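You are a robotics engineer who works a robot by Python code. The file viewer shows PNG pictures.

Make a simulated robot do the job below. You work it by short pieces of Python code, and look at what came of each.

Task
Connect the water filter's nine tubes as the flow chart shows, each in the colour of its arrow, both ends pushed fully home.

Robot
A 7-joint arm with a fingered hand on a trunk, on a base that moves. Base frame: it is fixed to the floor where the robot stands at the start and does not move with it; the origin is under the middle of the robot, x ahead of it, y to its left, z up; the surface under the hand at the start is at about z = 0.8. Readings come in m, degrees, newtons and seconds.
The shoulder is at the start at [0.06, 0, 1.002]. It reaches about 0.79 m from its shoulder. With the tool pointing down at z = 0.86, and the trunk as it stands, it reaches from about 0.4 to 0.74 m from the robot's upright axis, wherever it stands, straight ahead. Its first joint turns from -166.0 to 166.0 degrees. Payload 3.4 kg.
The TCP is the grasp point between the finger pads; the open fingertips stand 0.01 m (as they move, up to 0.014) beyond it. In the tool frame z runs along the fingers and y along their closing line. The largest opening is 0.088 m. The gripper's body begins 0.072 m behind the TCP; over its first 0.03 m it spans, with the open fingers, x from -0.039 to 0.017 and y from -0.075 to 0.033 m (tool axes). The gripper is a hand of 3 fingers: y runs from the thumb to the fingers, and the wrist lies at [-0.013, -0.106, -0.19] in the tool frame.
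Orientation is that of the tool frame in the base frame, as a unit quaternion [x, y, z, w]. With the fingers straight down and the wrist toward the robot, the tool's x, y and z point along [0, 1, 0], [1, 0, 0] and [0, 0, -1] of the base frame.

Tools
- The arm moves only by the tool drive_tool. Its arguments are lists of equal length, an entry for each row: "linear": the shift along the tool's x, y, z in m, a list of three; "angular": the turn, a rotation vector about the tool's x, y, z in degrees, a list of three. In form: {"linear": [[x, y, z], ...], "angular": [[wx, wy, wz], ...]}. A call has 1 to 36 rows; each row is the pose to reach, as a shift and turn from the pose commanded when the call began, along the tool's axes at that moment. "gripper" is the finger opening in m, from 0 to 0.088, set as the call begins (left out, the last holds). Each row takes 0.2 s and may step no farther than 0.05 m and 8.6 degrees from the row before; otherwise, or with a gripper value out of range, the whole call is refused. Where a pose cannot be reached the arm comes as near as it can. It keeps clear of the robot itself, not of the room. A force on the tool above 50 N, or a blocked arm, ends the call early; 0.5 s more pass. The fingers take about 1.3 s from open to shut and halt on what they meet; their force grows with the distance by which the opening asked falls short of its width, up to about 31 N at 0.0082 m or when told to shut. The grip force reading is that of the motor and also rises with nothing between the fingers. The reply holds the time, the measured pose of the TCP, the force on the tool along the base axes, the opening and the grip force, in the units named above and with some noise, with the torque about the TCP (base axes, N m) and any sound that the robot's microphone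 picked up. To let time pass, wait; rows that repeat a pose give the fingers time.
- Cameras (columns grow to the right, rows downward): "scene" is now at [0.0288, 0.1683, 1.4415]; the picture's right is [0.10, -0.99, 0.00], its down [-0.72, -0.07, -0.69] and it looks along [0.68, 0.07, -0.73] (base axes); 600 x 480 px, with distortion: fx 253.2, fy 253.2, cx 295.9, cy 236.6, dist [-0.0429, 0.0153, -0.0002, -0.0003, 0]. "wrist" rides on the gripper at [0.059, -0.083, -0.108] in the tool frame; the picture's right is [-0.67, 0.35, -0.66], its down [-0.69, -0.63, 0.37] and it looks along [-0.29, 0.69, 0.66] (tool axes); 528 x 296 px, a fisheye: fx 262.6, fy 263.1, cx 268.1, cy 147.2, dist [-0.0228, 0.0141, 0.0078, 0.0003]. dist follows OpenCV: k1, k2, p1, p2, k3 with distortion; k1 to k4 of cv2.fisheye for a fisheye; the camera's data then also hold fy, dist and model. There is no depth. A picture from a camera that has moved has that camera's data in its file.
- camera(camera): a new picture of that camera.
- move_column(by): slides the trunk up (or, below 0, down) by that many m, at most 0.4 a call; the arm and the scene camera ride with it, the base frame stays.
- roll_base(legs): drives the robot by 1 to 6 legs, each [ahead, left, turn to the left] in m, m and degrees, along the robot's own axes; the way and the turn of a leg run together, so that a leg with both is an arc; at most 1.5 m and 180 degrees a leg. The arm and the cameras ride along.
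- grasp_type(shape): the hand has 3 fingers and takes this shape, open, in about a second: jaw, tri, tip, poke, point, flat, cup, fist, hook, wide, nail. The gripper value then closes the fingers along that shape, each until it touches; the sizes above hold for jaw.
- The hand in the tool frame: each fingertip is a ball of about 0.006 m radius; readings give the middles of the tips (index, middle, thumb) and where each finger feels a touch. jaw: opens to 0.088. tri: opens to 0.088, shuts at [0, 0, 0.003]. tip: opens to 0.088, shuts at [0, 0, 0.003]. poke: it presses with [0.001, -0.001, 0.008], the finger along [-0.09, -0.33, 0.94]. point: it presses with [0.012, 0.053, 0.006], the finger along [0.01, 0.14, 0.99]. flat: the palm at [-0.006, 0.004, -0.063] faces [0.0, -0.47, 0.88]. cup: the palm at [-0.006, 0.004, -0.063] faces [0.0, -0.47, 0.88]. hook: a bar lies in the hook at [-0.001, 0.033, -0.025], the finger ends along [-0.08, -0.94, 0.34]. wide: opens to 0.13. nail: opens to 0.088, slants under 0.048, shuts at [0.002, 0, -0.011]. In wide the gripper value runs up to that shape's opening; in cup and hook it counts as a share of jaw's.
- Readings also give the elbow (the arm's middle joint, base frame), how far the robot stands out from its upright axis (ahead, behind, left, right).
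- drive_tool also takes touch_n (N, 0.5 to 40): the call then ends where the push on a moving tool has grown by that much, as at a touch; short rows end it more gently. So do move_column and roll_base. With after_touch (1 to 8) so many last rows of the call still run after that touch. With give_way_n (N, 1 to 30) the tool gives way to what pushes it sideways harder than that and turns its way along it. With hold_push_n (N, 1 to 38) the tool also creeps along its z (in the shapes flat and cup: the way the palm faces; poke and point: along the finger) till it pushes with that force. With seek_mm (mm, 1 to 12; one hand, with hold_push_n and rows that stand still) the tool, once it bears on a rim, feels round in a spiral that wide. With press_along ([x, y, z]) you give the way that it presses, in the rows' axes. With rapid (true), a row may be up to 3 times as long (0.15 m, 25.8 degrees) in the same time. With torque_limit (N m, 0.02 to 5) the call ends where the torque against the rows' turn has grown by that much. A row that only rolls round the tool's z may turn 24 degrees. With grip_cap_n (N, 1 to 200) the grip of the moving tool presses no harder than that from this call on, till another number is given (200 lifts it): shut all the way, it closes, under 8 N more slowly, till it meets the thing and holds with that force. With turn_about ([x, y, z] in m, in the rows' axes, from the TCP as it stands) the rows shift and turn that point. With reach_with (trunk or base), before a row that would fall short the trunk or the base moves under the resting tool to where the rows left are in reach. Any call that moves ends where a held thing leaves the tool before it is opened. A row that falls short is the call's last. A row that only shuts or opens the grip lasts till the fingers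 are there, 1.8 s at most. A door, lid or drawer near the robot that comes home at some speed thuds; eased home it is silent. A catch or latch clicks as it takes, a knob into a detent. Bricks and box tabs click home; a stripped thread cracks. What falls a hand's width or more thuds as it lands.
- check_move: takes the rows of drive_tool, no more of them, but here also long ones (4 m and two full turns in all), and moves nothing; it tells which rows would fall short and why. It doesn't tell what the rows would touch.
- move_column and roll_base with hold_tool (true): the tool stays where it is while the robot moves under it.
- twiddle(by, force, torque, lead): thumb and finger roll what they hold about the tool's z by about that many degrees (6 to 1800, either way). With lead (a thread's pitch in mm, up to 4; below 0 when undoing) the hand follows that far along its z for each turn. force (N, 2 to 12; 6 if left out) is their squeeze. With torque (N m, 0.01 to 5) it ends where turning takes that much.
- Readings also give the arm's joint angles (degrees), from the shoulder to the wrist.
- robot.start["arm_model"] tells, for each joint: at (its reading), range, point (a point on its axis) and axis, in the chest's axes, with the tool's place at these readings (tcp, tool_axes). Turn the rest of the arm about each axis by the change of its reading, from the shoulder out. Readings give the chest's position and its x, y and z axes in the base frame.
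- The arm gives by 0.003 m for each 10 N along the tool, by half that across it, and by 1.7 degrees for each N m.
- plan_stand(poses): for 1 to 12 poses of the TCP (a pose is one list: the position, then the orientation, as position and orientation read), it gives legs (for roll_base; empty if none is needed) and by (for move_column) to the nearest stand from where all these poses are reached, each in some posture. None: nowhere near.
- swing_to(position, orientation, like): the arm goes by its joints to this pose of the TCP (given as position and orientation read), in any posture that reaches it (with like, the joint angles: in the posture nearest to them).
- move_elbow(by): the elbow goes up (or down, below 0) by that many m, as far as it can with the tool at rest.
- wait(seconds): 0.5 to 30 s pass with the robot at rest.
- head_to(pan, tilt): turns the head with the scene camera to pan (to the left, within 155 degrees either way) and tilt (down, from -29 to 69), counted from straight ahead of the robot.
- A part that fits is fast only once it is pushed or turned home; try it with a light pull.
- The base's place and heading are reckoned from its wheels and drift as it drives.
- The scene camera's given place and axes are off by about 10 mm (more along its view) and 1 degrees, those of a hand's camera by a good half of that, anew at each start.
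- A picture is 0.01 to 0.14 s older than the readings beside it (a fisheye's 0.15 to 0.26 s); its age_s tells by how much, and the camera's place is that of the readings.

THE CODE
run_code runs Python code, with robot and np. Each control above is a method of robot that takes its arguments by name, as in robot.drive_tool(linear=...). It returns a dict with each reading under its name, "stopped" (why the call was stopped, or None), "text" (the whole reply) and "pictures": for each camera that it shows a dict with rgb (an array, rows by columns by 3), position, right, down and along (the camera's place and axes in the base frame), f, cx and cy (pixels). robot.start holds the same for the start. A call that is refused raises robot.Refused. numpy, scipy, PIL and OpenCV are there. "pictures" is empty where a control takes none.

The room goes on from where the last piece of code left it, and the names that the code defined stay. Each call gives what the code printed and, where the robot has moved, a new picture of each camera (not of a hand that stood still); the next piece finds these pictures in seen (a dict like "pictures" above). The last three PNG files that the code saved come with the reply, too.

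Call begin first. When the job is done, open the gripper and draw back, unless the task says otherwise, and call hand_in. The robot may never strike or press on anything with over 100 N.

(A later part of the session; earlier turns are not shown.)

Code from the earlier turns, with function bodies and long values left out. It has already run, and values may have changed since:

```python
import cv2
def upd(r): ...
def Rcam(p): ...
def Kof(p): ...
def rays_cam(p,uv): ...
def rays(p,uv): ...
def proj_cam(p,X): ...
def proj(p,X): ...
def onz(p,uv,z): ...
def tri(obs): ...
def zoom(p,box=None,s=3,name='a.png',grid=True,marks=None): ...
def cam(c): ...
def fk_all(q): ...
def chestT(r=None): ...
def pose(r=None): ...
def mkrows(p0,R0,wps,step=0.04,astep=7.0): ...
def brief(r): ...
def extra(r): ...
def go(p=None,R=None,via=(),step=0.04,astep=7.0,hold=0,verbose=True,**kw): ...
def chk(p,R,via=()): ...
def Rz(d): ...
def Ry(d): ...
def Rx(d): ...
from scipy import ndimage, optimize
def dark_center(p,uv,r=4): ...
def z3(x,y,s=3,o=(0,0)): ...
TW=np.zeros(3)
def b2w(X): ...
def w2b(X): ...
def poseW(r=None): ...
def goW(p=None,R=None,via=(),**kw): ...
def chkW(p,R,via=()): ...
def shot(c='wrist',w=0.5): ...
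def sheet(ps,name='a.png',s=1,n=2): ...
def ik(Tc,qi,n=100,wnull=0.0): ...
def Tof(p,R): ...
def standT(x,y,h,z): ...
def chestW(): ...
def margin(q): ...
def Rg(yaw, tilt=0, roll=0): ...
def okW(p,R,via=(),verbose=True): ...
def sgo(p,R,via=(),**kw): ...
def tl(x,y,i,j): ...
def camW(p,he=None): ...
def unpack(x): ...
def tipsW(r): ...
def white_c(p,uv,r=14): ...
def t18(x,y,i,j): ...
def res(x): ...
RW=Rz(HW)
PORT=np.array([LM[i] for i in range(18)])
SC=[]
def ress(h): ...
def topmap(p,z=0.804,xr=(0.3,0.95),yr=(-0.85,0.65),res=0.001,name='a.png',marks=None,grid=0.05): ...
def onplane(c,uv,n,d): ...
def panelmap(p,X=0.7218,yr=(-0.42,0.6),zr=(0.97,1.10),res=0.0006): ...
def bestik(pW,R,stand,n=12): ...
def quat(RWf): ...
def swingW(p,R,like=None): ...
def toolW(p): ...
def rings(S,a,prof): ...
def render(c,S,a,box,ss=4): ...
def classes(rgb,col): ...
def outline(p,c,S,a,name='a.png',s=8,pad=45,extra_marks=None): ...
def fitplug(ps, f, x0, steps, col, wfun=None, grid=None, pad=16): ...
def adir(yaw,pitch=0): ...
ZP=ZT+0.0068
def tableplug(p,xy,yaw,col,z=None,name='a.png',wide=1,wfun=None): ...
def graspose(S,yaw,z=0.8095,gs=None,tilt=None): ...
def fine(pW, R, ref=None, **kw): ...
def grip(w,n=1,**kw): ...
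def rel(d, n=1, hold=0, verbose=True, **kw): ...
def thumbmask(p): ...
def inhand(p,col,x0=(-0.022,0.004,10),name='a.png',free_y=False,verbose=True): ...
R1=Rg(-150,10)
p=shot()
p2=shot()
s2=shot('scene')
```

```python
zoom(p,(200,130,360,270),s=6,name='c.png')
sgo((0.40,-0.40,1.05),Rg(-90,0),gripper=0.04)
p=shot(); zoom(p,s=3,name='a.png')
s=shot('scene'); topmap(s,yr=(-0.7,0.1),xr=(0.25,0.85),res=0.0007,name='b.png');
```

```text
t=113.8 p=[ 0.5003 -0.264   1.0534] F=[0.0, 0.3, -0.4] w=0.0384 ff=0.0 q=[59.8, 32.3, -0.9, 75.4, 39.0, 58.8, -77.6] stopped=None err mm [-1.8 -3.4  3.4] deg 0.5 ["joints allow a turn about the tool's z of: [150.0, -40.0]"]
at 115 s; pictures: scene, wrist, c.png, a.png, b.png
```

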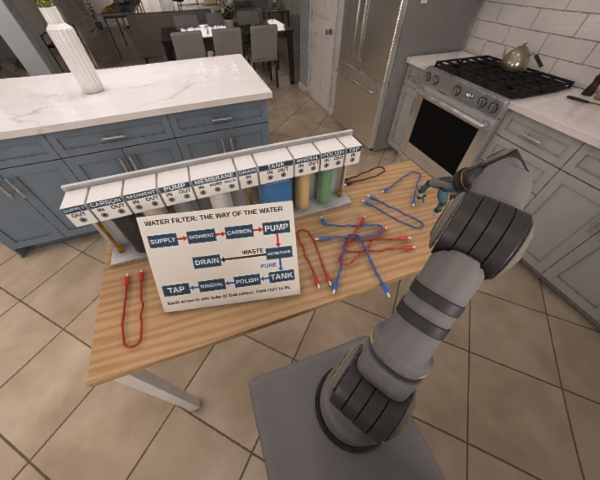

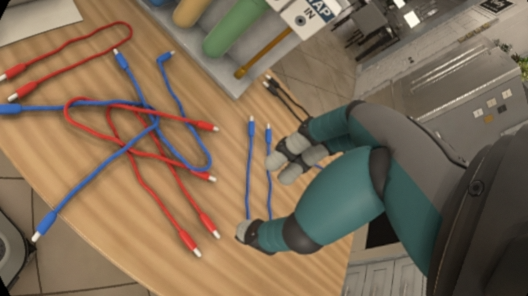

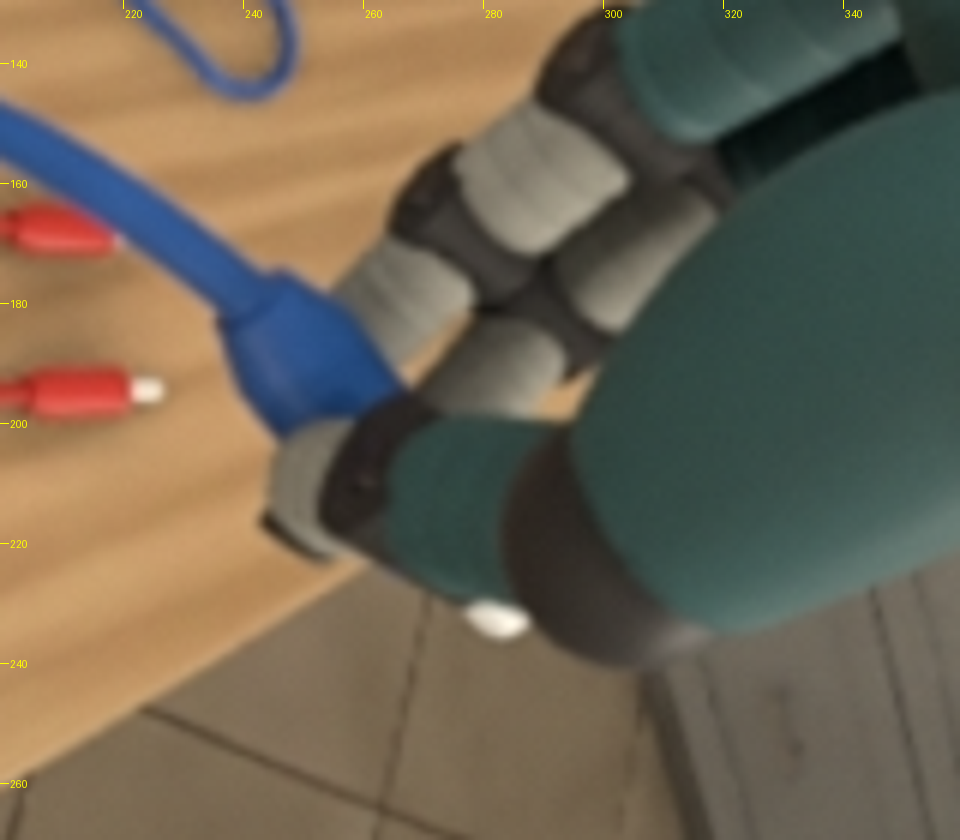

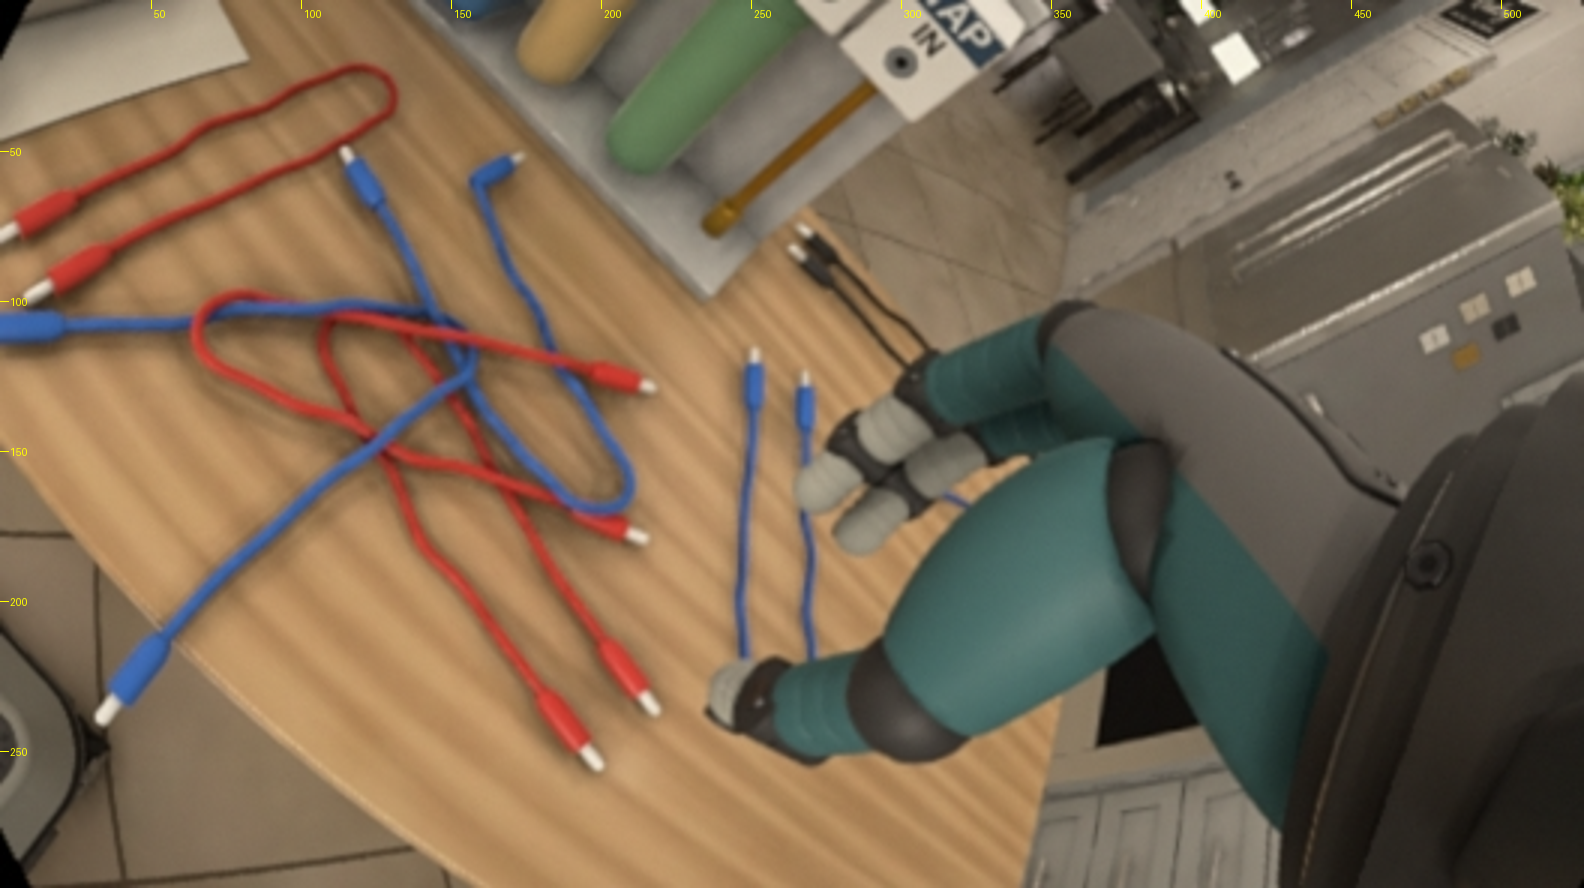

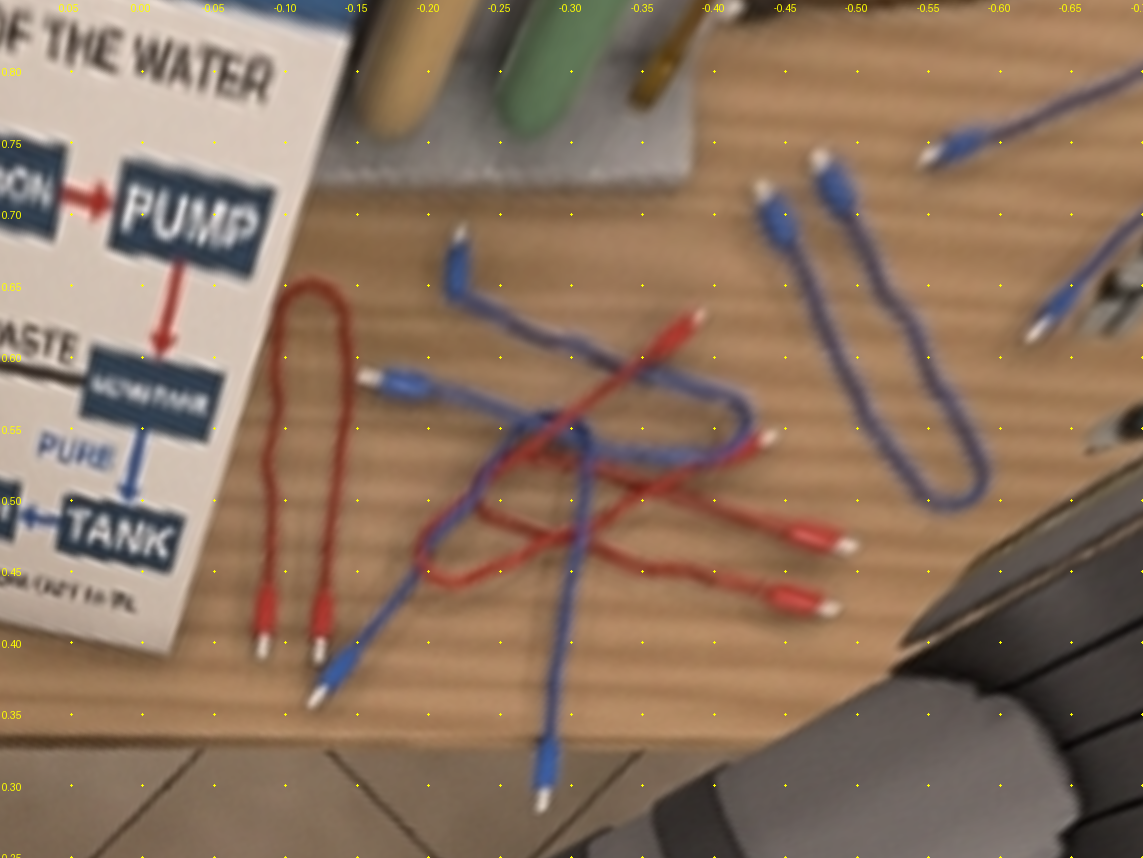

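```python
ims=[]
for shp in ['nail','tip','tri','jaw']:
    r=upd(robot.grasp_type(shape=shp))
    for w in (0.026,0.012):
        r=upd(robot.drive_tool(linear=[[0,0,0]]*2,angular=[[0,0,0]]*2,gripper=w)); p=shot(w=1.0); print(shp,w,p['r']['width'],p['r']['fingertips'])
        ims.append(np.array(zoom(p,(200,90,400,270),s=2,name=None,grid=False)))
sheet(ims,n=4)
```

```text
nail 0.026 0.0262 [[0.001, 0.0187, -0.0111], [-0.0077, -0.0032, -0.0393], [0.0011, -0.0201, -0.012]]
nail 0.012 0.0114 [[0.0028, 0.0117, -0.0102], [-0.0081, -0.0032, -0.0399], [0.0021, -0.013, -0.0108]]
tip 0.026 0.0251 [[-0.0002, 0.019, 0.0026], [-0.0083, -0.0037, -0.0391], [-0.0004, -0.0194, 0.0031]]
tip 0.012 0.0105 [[-0.0002, 0.0121, 0.004], [-0.0072, -0.0028, -0.04], [0.0004, -0.0125, 0.0029]]
tri 0.026 0.0261 [[0.0065, 0.0186, 0.0044], [-0.0069, 0.0183, 0.0031], [-0.0004, -0.0201, 0.0024]]
tri 0.012 0.0124 [[0.0072, 0.0124, 0.0028], [-0.0071, 0.0121, 0.0034], [-0.0004, -0.0134, 0.0024]]
jaw 0.026 0.0283 [[0.0047, 0.0194, 0.0029], [-0.0089, 0.0189, 0.0026], [0.0001, -0.0193, 0.0023]]
jaw 0.012 0.0102 [[0.0045, 0.0122, 0.0045], [-0.0089, 0.0115, 0.0032], [0.0001, -0.0132, 0.0028]]
at 140 s; pictures: scene, wrist, a.png
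```

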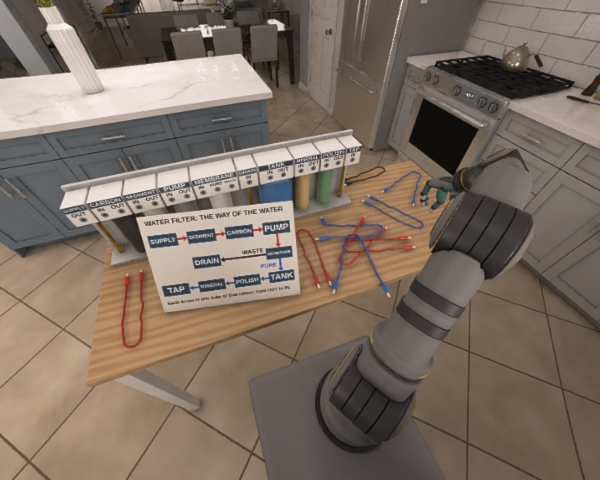

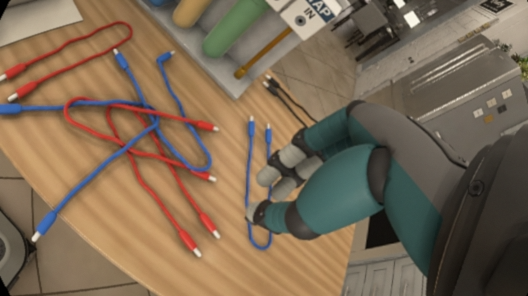

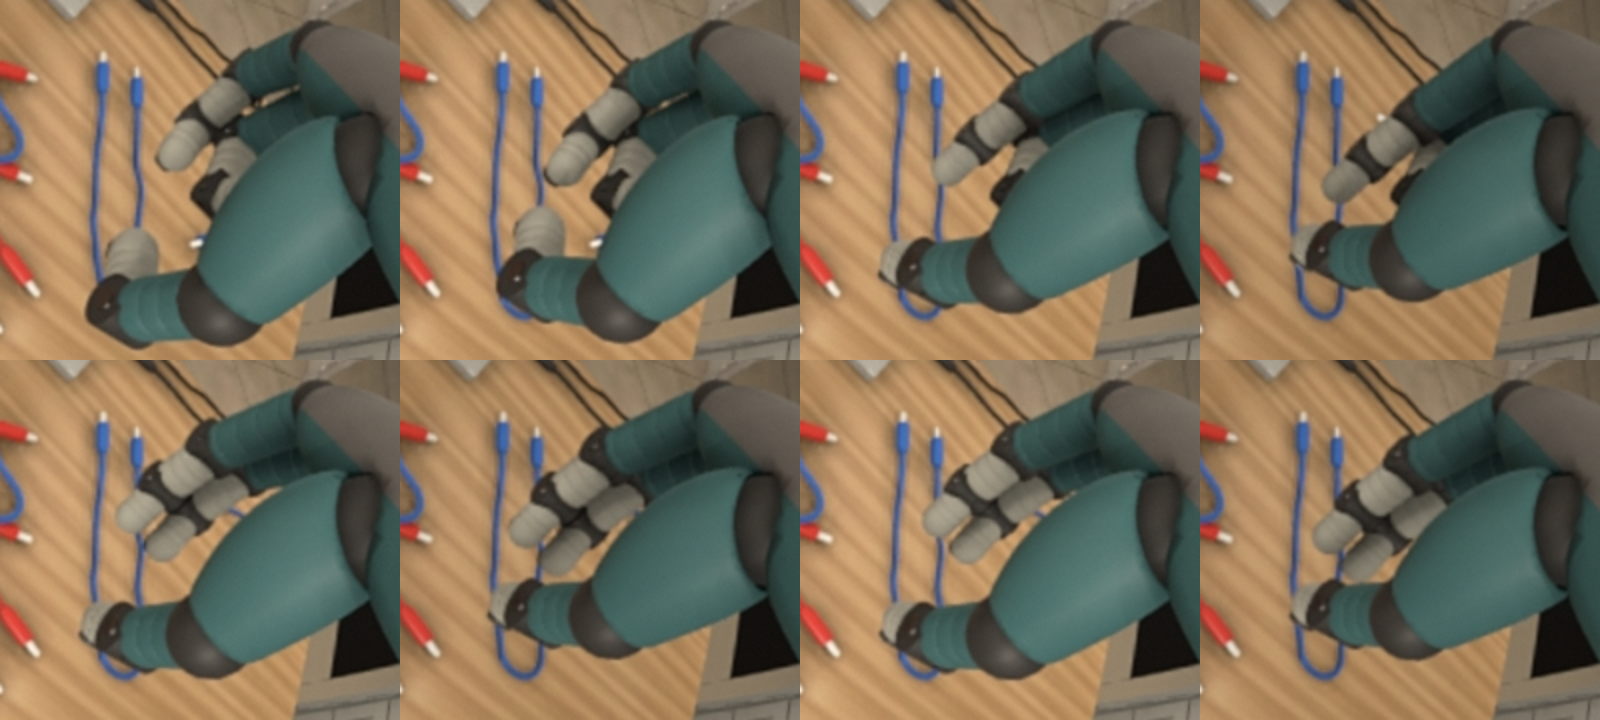

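```python
upd(robot.grasp_type(shape='tri'))
def handmask(p):
    a=p['rgb'].astype(float); r,g,b=a[...,0],a[...,1],a[...,2]
    teal=(g>r+8)&(g>b-6)
    m=ndimage.binary_dilation(teal,iterations=2)
    c=camW(p); pt,Rt=toolW(p); tips=pt+np.array(p['r']['fingertips'])@Rt.T
    m=m.astype(np.uint8)
    for t in tips:
        u=proj(c,t)[0]; rad=262*0.0075/np.linalg.norm(t-c['position']); cv2.circle(m,(int(u[0]),int(u[1])),int(rad),1,-1)
    u=proj(c,tips[2])[0]; cv2.circle(m,(int(u[0]+10),int(u[1]+3)),17,1,-1)
    return 1-m.astype(np.float32)
def hover(xy,yaw,col,h=0.06,tilt=0,via=(),z=None,wide=2,w=0.028):
    gp,gR=graspose([xy[0],xy[1],ZP],yaw,tilt=tilt)
    sgo(gp+[0,0,h],gR,via=via,gripper=w,hold=1)
    p=shot(); S,y=tableplug(p,xy,yaw,col,z=z,wide=wide,wfun=handmask)
    return p,S,y
GS=0.020
p,S,yaw=hover((0.425,-0.472),-101,'r',h=0.065)
```

```text
t=143.0 p=[ 0.5439 -0.2986  0.8738] F=[-0.6, 0.8, -0.4] w=0.0244 ff=0.1 q=[59.2, 57.5, 1.1, 66.9, 44.2, 38.1, -79.8] stopped=None err mm [-1.5  3.2 -0.7] deg 0.4 ["joints allow a turn about the tool's z of: [120.0, -30.0]"]
plug [ 0.424  -0.4684  0.8063] yaw -105.4 loss 615.1
at 144 s; pictures: scene, wrist, a.png
```

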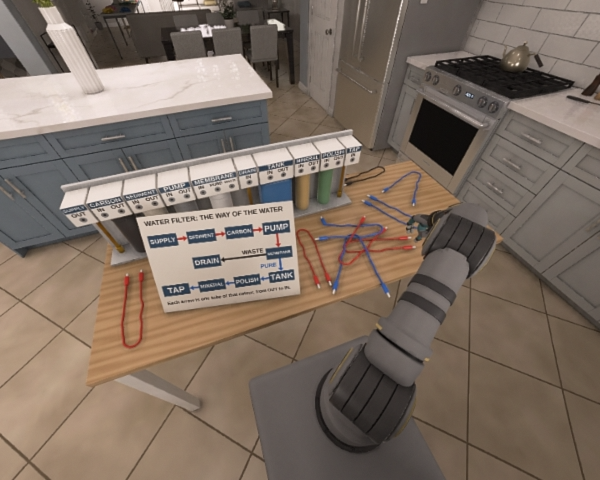

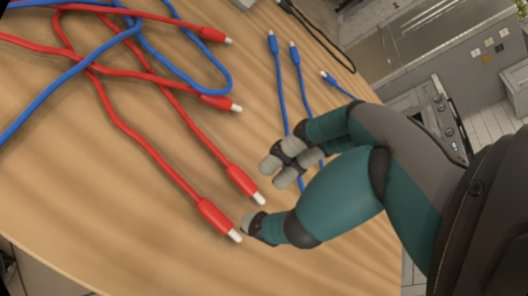

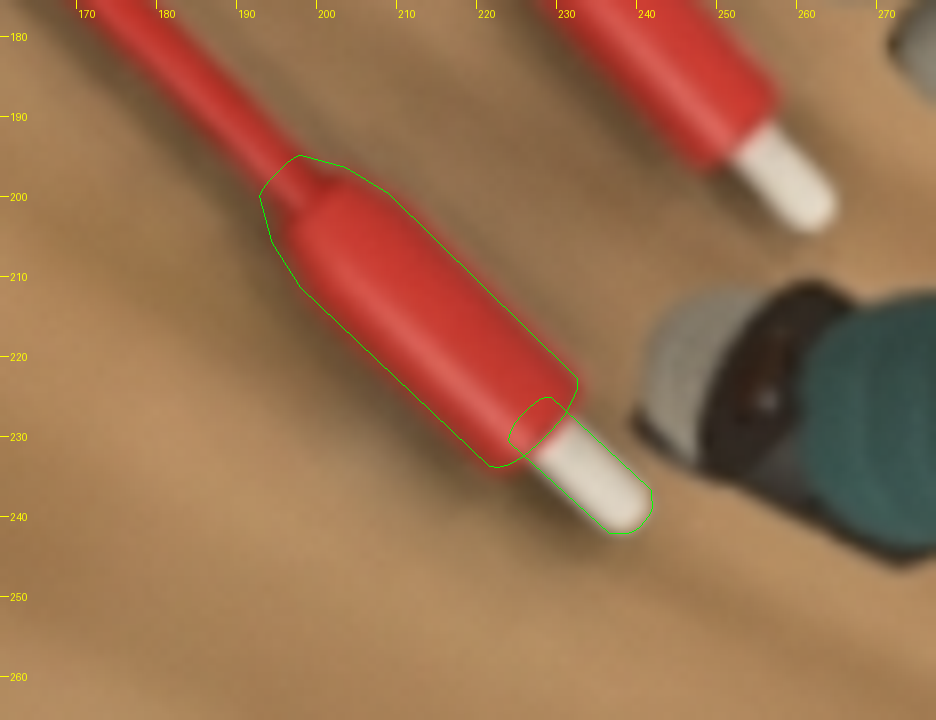

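```python
BODY=[(0,0.0065),(-0.025,0.0065),(-0.030,0.0053),(-0.033,0.0038)]
S,yaw=tableplug(p,S[:2],yaw,'r',wfun=handmask,name=None)
GS=0.018
def descend(p,S,yaw,tilt=0,z=0.8095):
    gp,gR=graspose(S,yaw,tilt=tilt,z=z)
    fine(gp+[0,0,0.012],gR,p,step=0.02,hold=1,verbose=False)
    p2=shot(); e=gp-toolW(p2)[0]; print('lateral err',e[:2]*1000,'h',-e[2])
    e2=gp-(toolW(p2)[0]+poseW(p2['r'])[0]+(toolW(p)[0]-poseW(p['r'])[0]))/2
    r=rel([e[0]*0.7,e[1]*0.7,e[2]-0.006],6,touch_n=2.0)
    return r
descend(p,S,yaw)
r=grip(0.0,3,grip_cap_n=12,hold_push_n=3)
def st(p): r=p['r']; return 't=%.1f w=%.4f ff=%.1f tips=%s %s'%(r['time'],r['width'],r['finger_force'],r['fingertips'],[l for l in extra(r) if l.startswith(('touch','mean','heard'))])
ps=[shot()]; print(st(ps[-1]))
rel([0,0,0.024],3)
for w in (0.5,5,10,10):
    ps.append(shot(w=w)); print(st(ps[-1]))
def crops(ps,box=(220,150,320,250),s=5,n=3,name='a.png'): sheet([np.array(zoom(q,box,s=s,name=None)) for q in ps],n=n,name=name)
crops(ps)
```

```text
plug [ 0.4241 -0.4682  0.8063] yaw -105.5 loss 424.0
lateral err [0.138  1.0483] h 0.010844016315477378
t=146.8 W=[ 0.4279 -0.453   0.8093] F=[-1.3  0.9  1.7] w=0.0280 ff=0.1 ['touch: [[0.011, 0.0212, 0.0096], -, [0.0028, -0.0243, 0.0102]]', "stopped in row 6: the force on the tool changed by as much as was asked; the commanded pose now lies on the row's line, as far along as the tool got"]
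t=148.3 p=[ 0.5451 -0.3025  0.8096] F=[0.7, -0.4, 2.2] w=0.0070 ff=12.0 q=[60.6, 65.9, 4.0, 64.8, 47.1, 30.1, -82.5] stopped=None [[0.0071, 0.0081, 0.0036], [-0.0075, 0.0096, 0.0023], [0.0007, -0.0123, 0.002]] ['mean force: [0.92, 0.25, 3.15]', 'touch: [[0.0071, 0.0069, 0.0061], [-0.0068, 0.005, 0.0035], [0.0008, -0.0078, 0.0031]]', "joints allow a turn about the tool's z of: [110.0, -30.0]"]
t=148.8 w=0.0069 ff=12.3 tips=[[0.0071, 0.0081, 0.0036], [-0.0075, 0.0096, 0.0023], [0.0001, -0.0122, 0.0033]] ['mean force: [1.0, 0.32, 2.69]', 'touch: [[0.007, 0.0071, 0.0054], [-0.007, 0.0055, 0.0028], [0.0008, -0.0083, 0.0035]]']
t=150.2 W=[ 0.4301 -0.4524  0.8344] F=[ 0.3  1.2 -1. ] w=0.0069 ff=12.0 ['touch: [[0.0071, 0.0051, 0.0034], [-0.0072, 0.0053, 0.0034], [-0.0003, -0.0089, 0.0028]]']
t=150.7 w=0.0070 ff=11.6 tips=[[0.0071, 0.0081, 0.0036], [-0.0075, 0.0096, 0.0023], [0.0001, -0.0122, 0.0033]] ['mean force: [0.09, 0.1, -0.11]', 'touch: [[0.0076, 0.0052, 0.003], [-0.0067, 0.005, 0.0025], [0.0002, -0.0093, 0.0031]]']
t=155.7 w=0.0072 ff=11.8 tips=[[0.0071, 0.008, 0.0043], [-0.008, 0.0088, 0.0025], [-0.0004, -0.0127, 0.0033]] ['mean force: [-0.03, 0.22, -0.23]', 'touch: [[0.0066, 0.005, 0.0032], [-0.0079, 0.0048, 0.0029], [-0.0001, -0.009, 0.0025]]']
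t=165.7 w=0.0071 ff=12.2 tips=[[0.0071, 0.008, 0.0043], [-0.0068, 0.0091, 0.0034], [-0.0007, -0.0123, 0.0029]] ['mean force: [0.02, 0.31, -0.2]', 'touch: [[0.0071, 0.0051, 0.003], [-0.0061, 0.0043, 0.0037], [-0.0003, -0.0088, 0.0038]]']
t=175.7 w=0.0072 ff=11.9 tips=[[0.0078, 0.0095, 0.0046], [-0.0068, 0.0091, 0.0034], [0.0014, -0.0118, 0.0019]] ['mean force: [-0.03, 0.1, -0.19]', 'touch: [[0.0079, 0.0052, 0.0016], [-0.0072, 0.0046, 0.0024], [0.0012, -0.008, 0.0029]]']
at 176 s; pictures: scene, wrist, a.png
```

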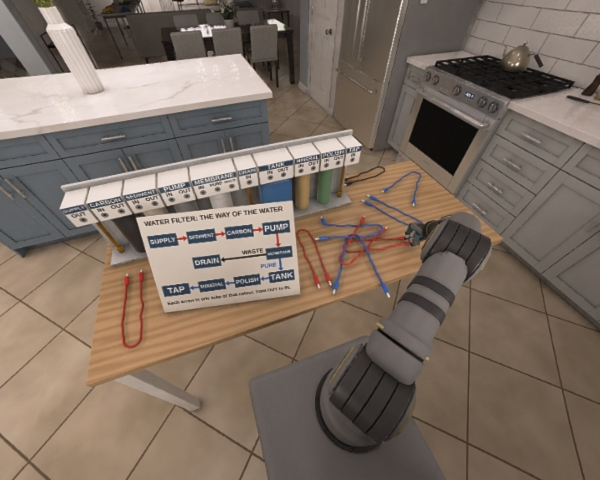

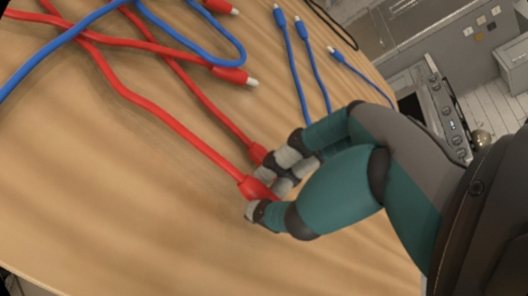

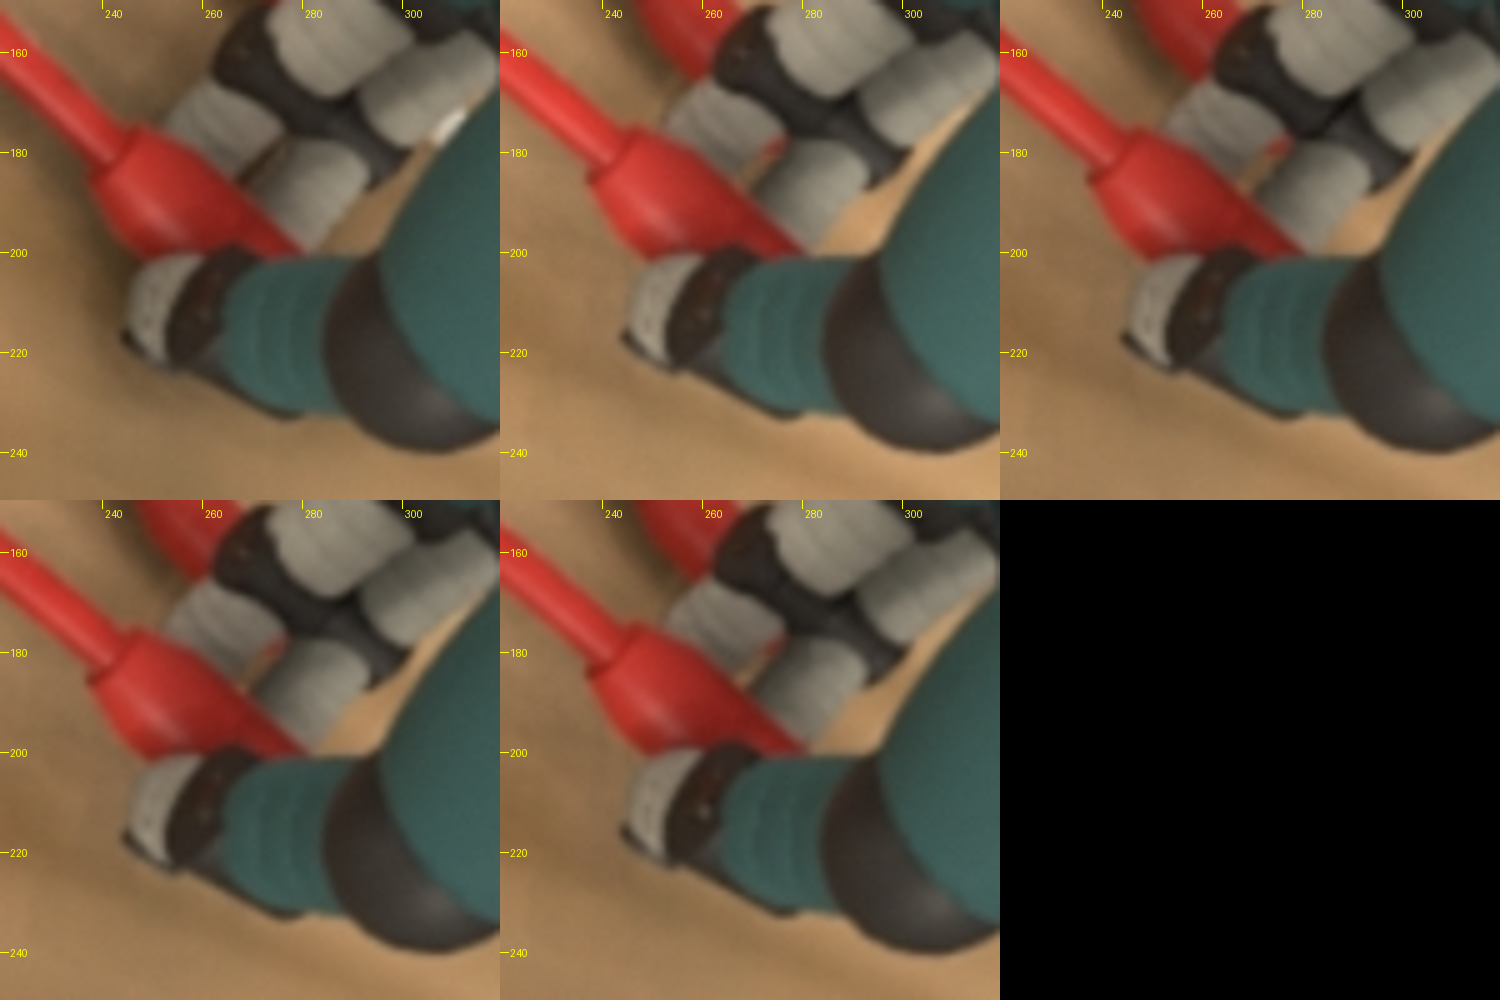

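```python
def baseW():
    T=chestW(); return np.array([T[0,3],T[1,3],np.degrees(np.arctan2(T[1,0],T[0,0]))])
def roll_to(x,y,h=0,**kw):
    b=baseW(); d=Rz(b[2]).T@np.array([x-b[0],y-b[1],0])
    r=upd(robot.roll_base(legs=[[float(d[0]),float(d[1]),float(h-b[2])]],**kw)); print('base',baseW(),'stopped',r['stopped'],[l for l in extra(r) if not l.startswith('joints allow')],'w',r['width']); return r
USED={}
def applycorr(d):
    # true W = Rz(d[2]) @ (believed W) + (d0,d1)
    global RW,TW
    RW=RW@Rz(d[2]).T; TW=TW-RW@np.array([d[0],d[1],0])
def corrcam(c,d):
    q=dict(c); M=Rz(d[2]); q['position']=M@c['position']+[d[0],d[1],d[3] if len(d)>3 else 0]
    for k in('right','down','along'): q[k]=M@c[k]
    return q
# reference texture of the panel face from the calibrated head picture
YR=(-0.375,0.565); ZR=(1.006,1.072)
def gray(p): return p['rgb'].astype(np.float32).mean(2)
def bandpass(g,s1,s2): return cv2.GaussianBlur(g,(0,0),s1)-cv2.GaussianBlur(g,(0,0),s2)
PG=np.array([[0.7218,y,z] for y in np.arange(YR[0],YR[1],0.002) for z in np.arange(1.032,1.072,0.002)]+[[0.7218,y,z] for y in np.arange(YR[0],YR[1],0.002) for z in np.arange(1.008,1.032,0.002)])
def samp(g,uv): return ndimage.map_coordinates(g,[uv[:,1],uv[:,0]],order=1,cval=np.nan)
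REFS=np.nanmean([samp(gray(q),proj(camW(q),PG)) for q in (SC[0],SC[2],SC[4])],axis=0)
def relocate(p=None,apply=True,search=0.015):
    p=p or shot('scene'); c=camW(p); g=gray(p)
    m=np.ones(len(PG),bool)
    for i in USED: m&=~((np.abs(PG[:,1]-PORT[i,1])<0.024)&(PG[:,2]<1.045))
    P=PG[m]; ref=REFS[m]; seg=((P[:,1]-YR[0])/0.08).astype(int)
    def scores(d):
        v=samp(g,proj(corrcam(c,d),P)); out=[]
        for k in range(seg.max()+1):
            a=v[seg==k]; b=ref[seg==k]; ok=~np.isnan(a)
            out.append(np.corrcoef(a[ok],b[ok])[0,1] if ok.mean()>0.9 else 0)
        return np.nan_to_num(out)
    f=lambda d:-(np.clip(scores(d),0,1)**3).sum()
    gr=np.arange(-search,search+1e-6,0.005)
    d0=min(([a,b,0] for a in gr for b in gr),key=f)
    o=optimize.minimize(f,d0,method='Nelder-Mead',options=dict(initial_simplex=np.vstack([d0,np.array(d0)+np.diag([0.003,0.003,0.4])]),xatol=1e-4,fatol=1e-4))
    print('relocate',o.x,'scores',scores(o.x).round(2))
    if apply: applycorr(o.x); p['RW']=RW.copy(); p['TW']=TW.copy(); print('base',baseW())
    return p
relocate(apply=False)
rel([0,0,0.02],2)
roll_to(0.02,-0.26,0,touch_n=6)
p=shot(); print(st(p))
upd(robot.head_to(pan=0,tilt=48)); s=relocate()
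topmap(s,yr=(-0.85,0.1),xr=(0.25,0.92),res=0.0007,name='b.png');
```

```text
relocate [ 0.0002  0.0006 -0.0663] scores [0.97 0.95 0.95 0.97 0.98 0.97 0.97 0.97 0.98 0.97 0.96 0.99]
t=177.0 W=[ 0.4306 -0.4522  0.8527] F=[ 0.7  0.9 -0.4] w=0.0072 ff=12.2 ['touch: [[0.0081, 0.005, 0.0037], [-0.0071, 0.0052, 0.0033], [0.0017, -0.0085, 0.0034]]']
base [ 0.0215 -0.2559  0.0067] stopped None ['touch: [[0.0068, 0.0047, 0.0036], [-0.0077, 0.0056, 0.003], [-0.0002, -0.0079, 0.003]]'] w 0.0072
t=183.6 w=0.0072 ff=12.4 tips=[[0.0066, 0.0079, 0.0041], [-0.0068, 0.0091, 0.0034], [-0.0001, -0.0119, 0.0024]] ['mean force: [-0.11, 0.36, -0.29]', 'touch: [[0.0066, 0.0045, 0.0028], [-0.0066, 0.0056, 0.003], [0.0001, -0.0087, 0.0037]]']
relocate [-0.0011  0.0028 -0.1721] scores [0.98 0.96 0.95 0.98 0.98 0.97 0.94 0.96 0.97 0.96 0.97 0.98]
base [ 0.0208 -0.2538 -0.1654]
at 186 s; pictures: scene, wrist, b.png
```

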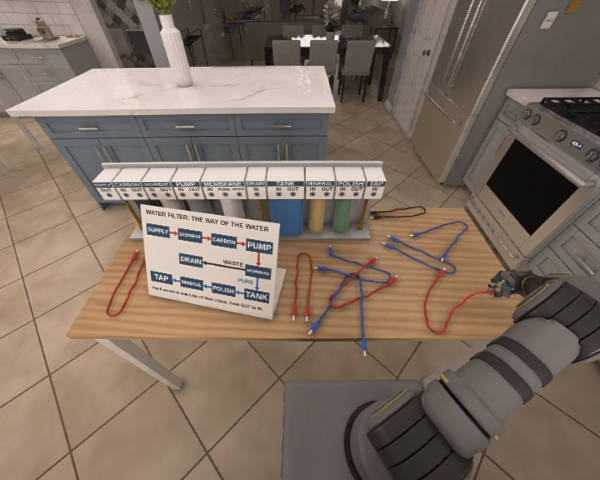

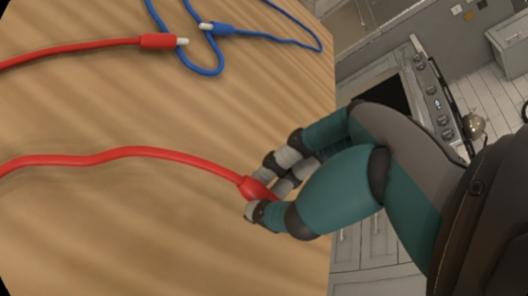

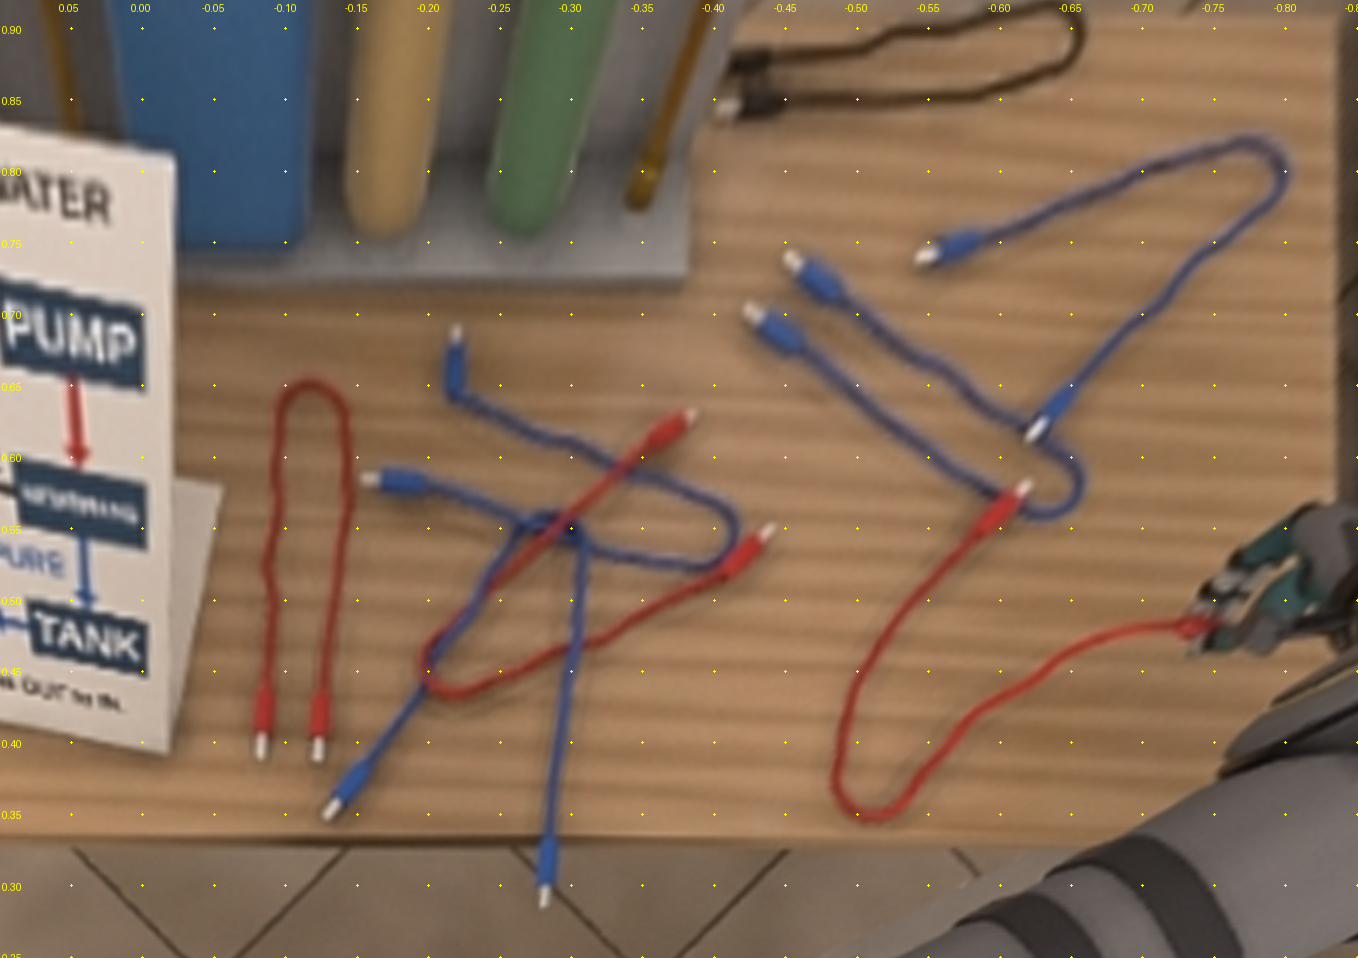

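```python
upd(robot.head_to(pan=-25,tilt=42))
ims=[]
for pp,yy in [((0.46,-0.66,1.0),-90),((0.48,-0.60,1.12),-60),((0.48,-0.55,1.25),-30)]:
    sgo(pp,Rg(yy,0),step=0.02,verbose=False)
    p=shot(); print(st(p)); s=shot('scene'); ims+=[np.array(zoom(s,(200,80,500,340),s=2,name=None))]
sheet(ims,n=3,name='a.png'); crops([p],name='b.png',n=1)
```

```text
t=190.7 w=0.0067 ff=12.0 tips=[[0.0074, 0.0093, 0.0037], [-0.0073, 0.0088, 0.0026], [0.001, -0.0117, 0.001]] ['mean force: [-0.42, -0.36, -0.23]', 'touch: [[0.0074, 0.0055, 0.0042], [-0.0072, 0.0049, 0.0035], [0.0007, -0.008, 0.0029]]']
t=196.6 w=0.0052 ff=11.7 tips=[[0.0071, 0.0072, 0.0048], [-0.0062, 0.008, 0.0028], [0.0012, -0.0122, 0.0031]] ['mean force: [0.04, 0.11, -0.15]', 'touch: [[0.0069, 0.0043, 0.005], [-0.0068, 0.005, 0.0031], [0.0015, -0.0083, 0.003]]']
NOT OK (0.48, -0.55, 1.25) would fall short: row 1, 2 (row 1: the arm is stretched; short by 0.033 m and 7.0 degrees; no clear posture reaches the last pose from here; it does with the base 0.0 m ahead and -0.2 to the left; with reach_with the robot looks for a place from which the rows are in reach)
fingertips at the last pose, as now bent (base frame): [[0.619, -0.371, 1.247], [0.635, -0.371, 1.246], [0.622, -0.389, 1.248]]
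Traceback (most recent call last):
  File "code34", line 5, in <module>
    sgo(pp,Rg(yy,0),step=0.02,verbose=False)
    ~~~^^^^^^^^^^^^^^^^^^^^^^^^^^^^^^^^^^^^^
  File "code11", line 13, in sgo
    if not okW(p,R,via): raise RuntimeError('unreachable')
                         ^^^^^^^^^^^^^^^^^^^^^^^^^^^^^^^^^
RuntimeError: unreachable
at 200 s; pictures: scene, wrist
```

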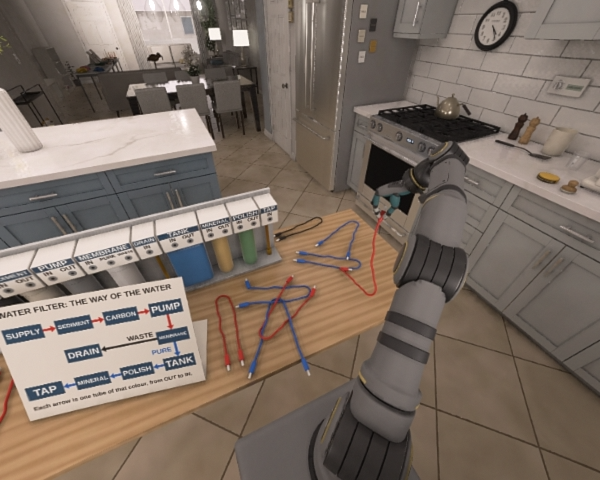

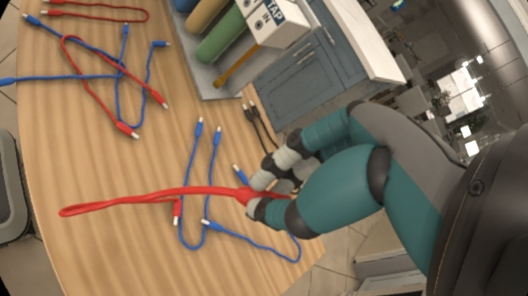

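```python
pA=shot(); sA=shot('scene')
zoom(pA,(160,120,360,270),s=5,name='a.png'); zoom(sA,(300,150,460,320),s=6,name='b.png')
sgo((0.45,-0.66,0.90),Rg(-90,0),step=0.025)
p=shot(); print(st(p)); zoom(p,(160,120,360,270),s=5,name='c.png')
```

```text
t=204.4 p=[ 0.6274 -0.4934  0.9016] F=[0.1, 0.4, 0.1] w=0.0000 ff=5.6 q=[61.9, 49.6, 5.8, 76.4, 42.2, 42.0, -88.3] stopped=stopped in row 10: the held thing left the tool; the commanded pose is now the measured one err mm [-4.2  0.4  1.6] deg 0.3 ["joints allow a turn about the tool's z of: [150.0, -40.0]", 'heard: thud', 'stopped in row 10: the held thing left the tool; the commanded pose is now the measured one']
t=204.9 w=0.0000 ff=12.3 tips=[[0.0072, 0.0008, 0.0027], [-0.0068, 0.0022, 0.0031], [0.0002, -0.0017, 0.0017]] ['mean force: [-0.26, 0.1, -0.14]']
at 205 s; pictures: scene, wrist, a.png, b.png, c.png
```

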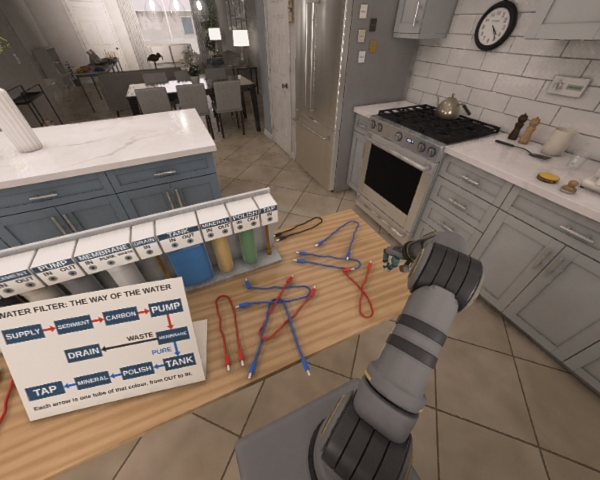

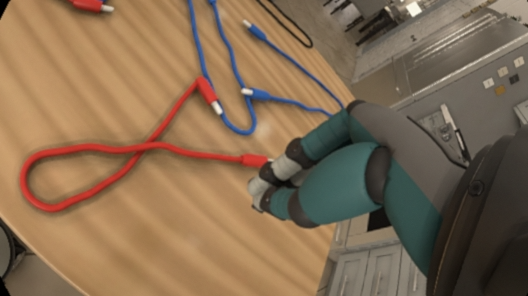

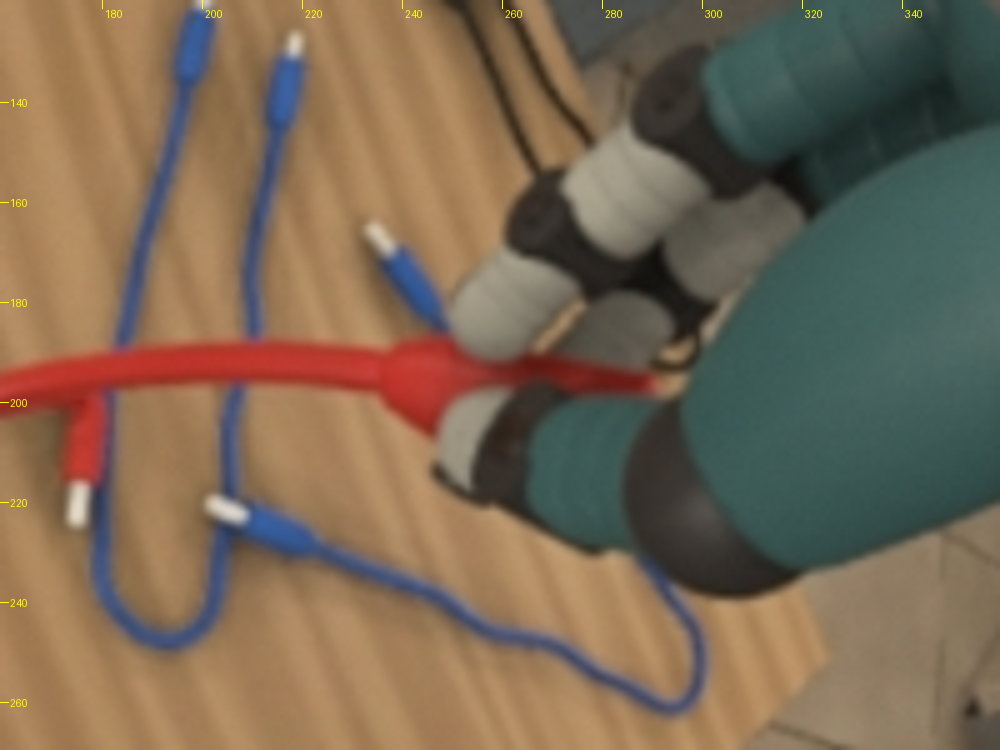

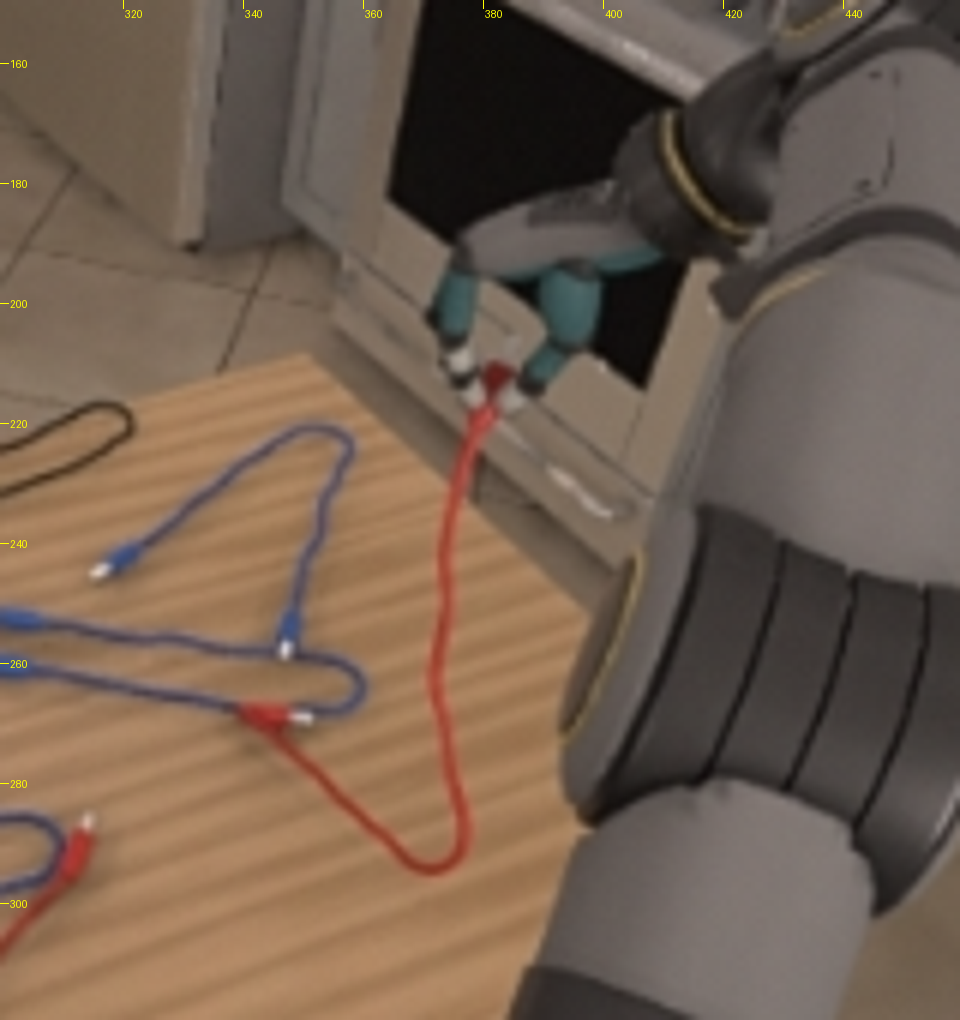

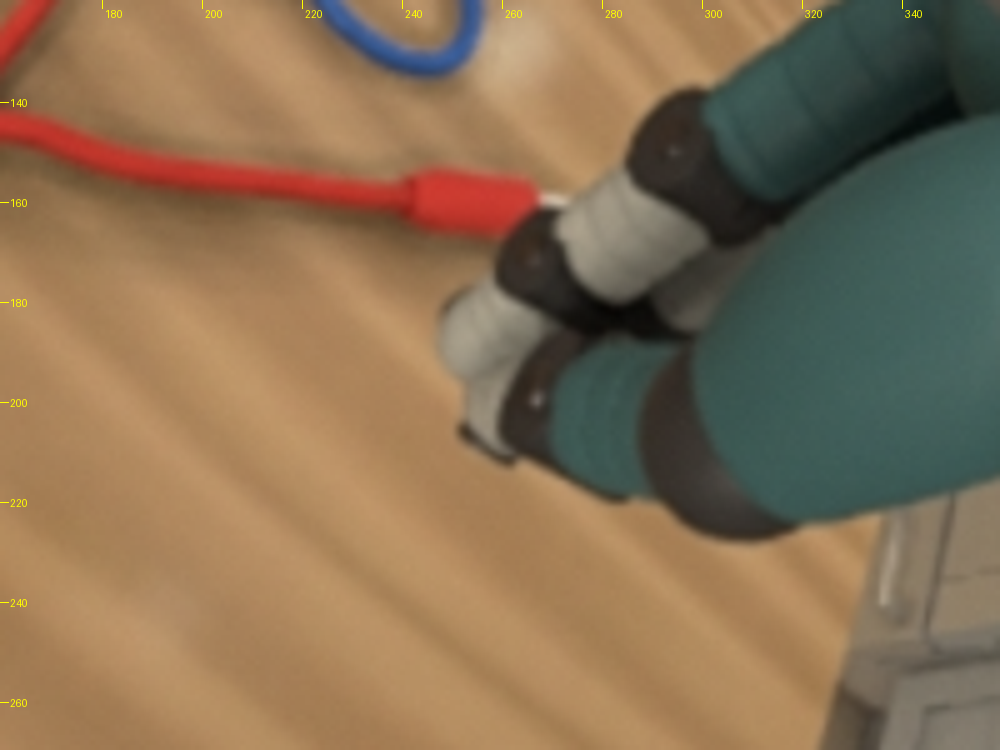

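```python
sgo((0.40,-0.70,1.0),Rg(-90,0),gripper=0.028)
p=shot(); s=shot('scene')
a,_=topmap(p,yr=(-0.85,-0.35),xr=(0.3,0.8),res=0.0006,name=None); b,_=topmap(s,yr=(-0.85,-0.35),xr=(0.3,0.8),res=0.0006,name=None)
sheet([np.array(a),np.array(b)])
```

```text
t=206.2 p=[ 0.5951 -0.5476  1.0001] F=[-0.7, -0.4, -0.2] w=0.0270 ff=0.1 q=[66.4, 43.1, 2.2, 67.5, 38.0, 58.2, -82.4] stopped=None err mm [-1.1 -0.5  0.1] deg 0.2 ["joints allow a turn about the tool's z of: [150.0, -30.0]"]
at 207 s; pictures: scene, wrist, a.png
```

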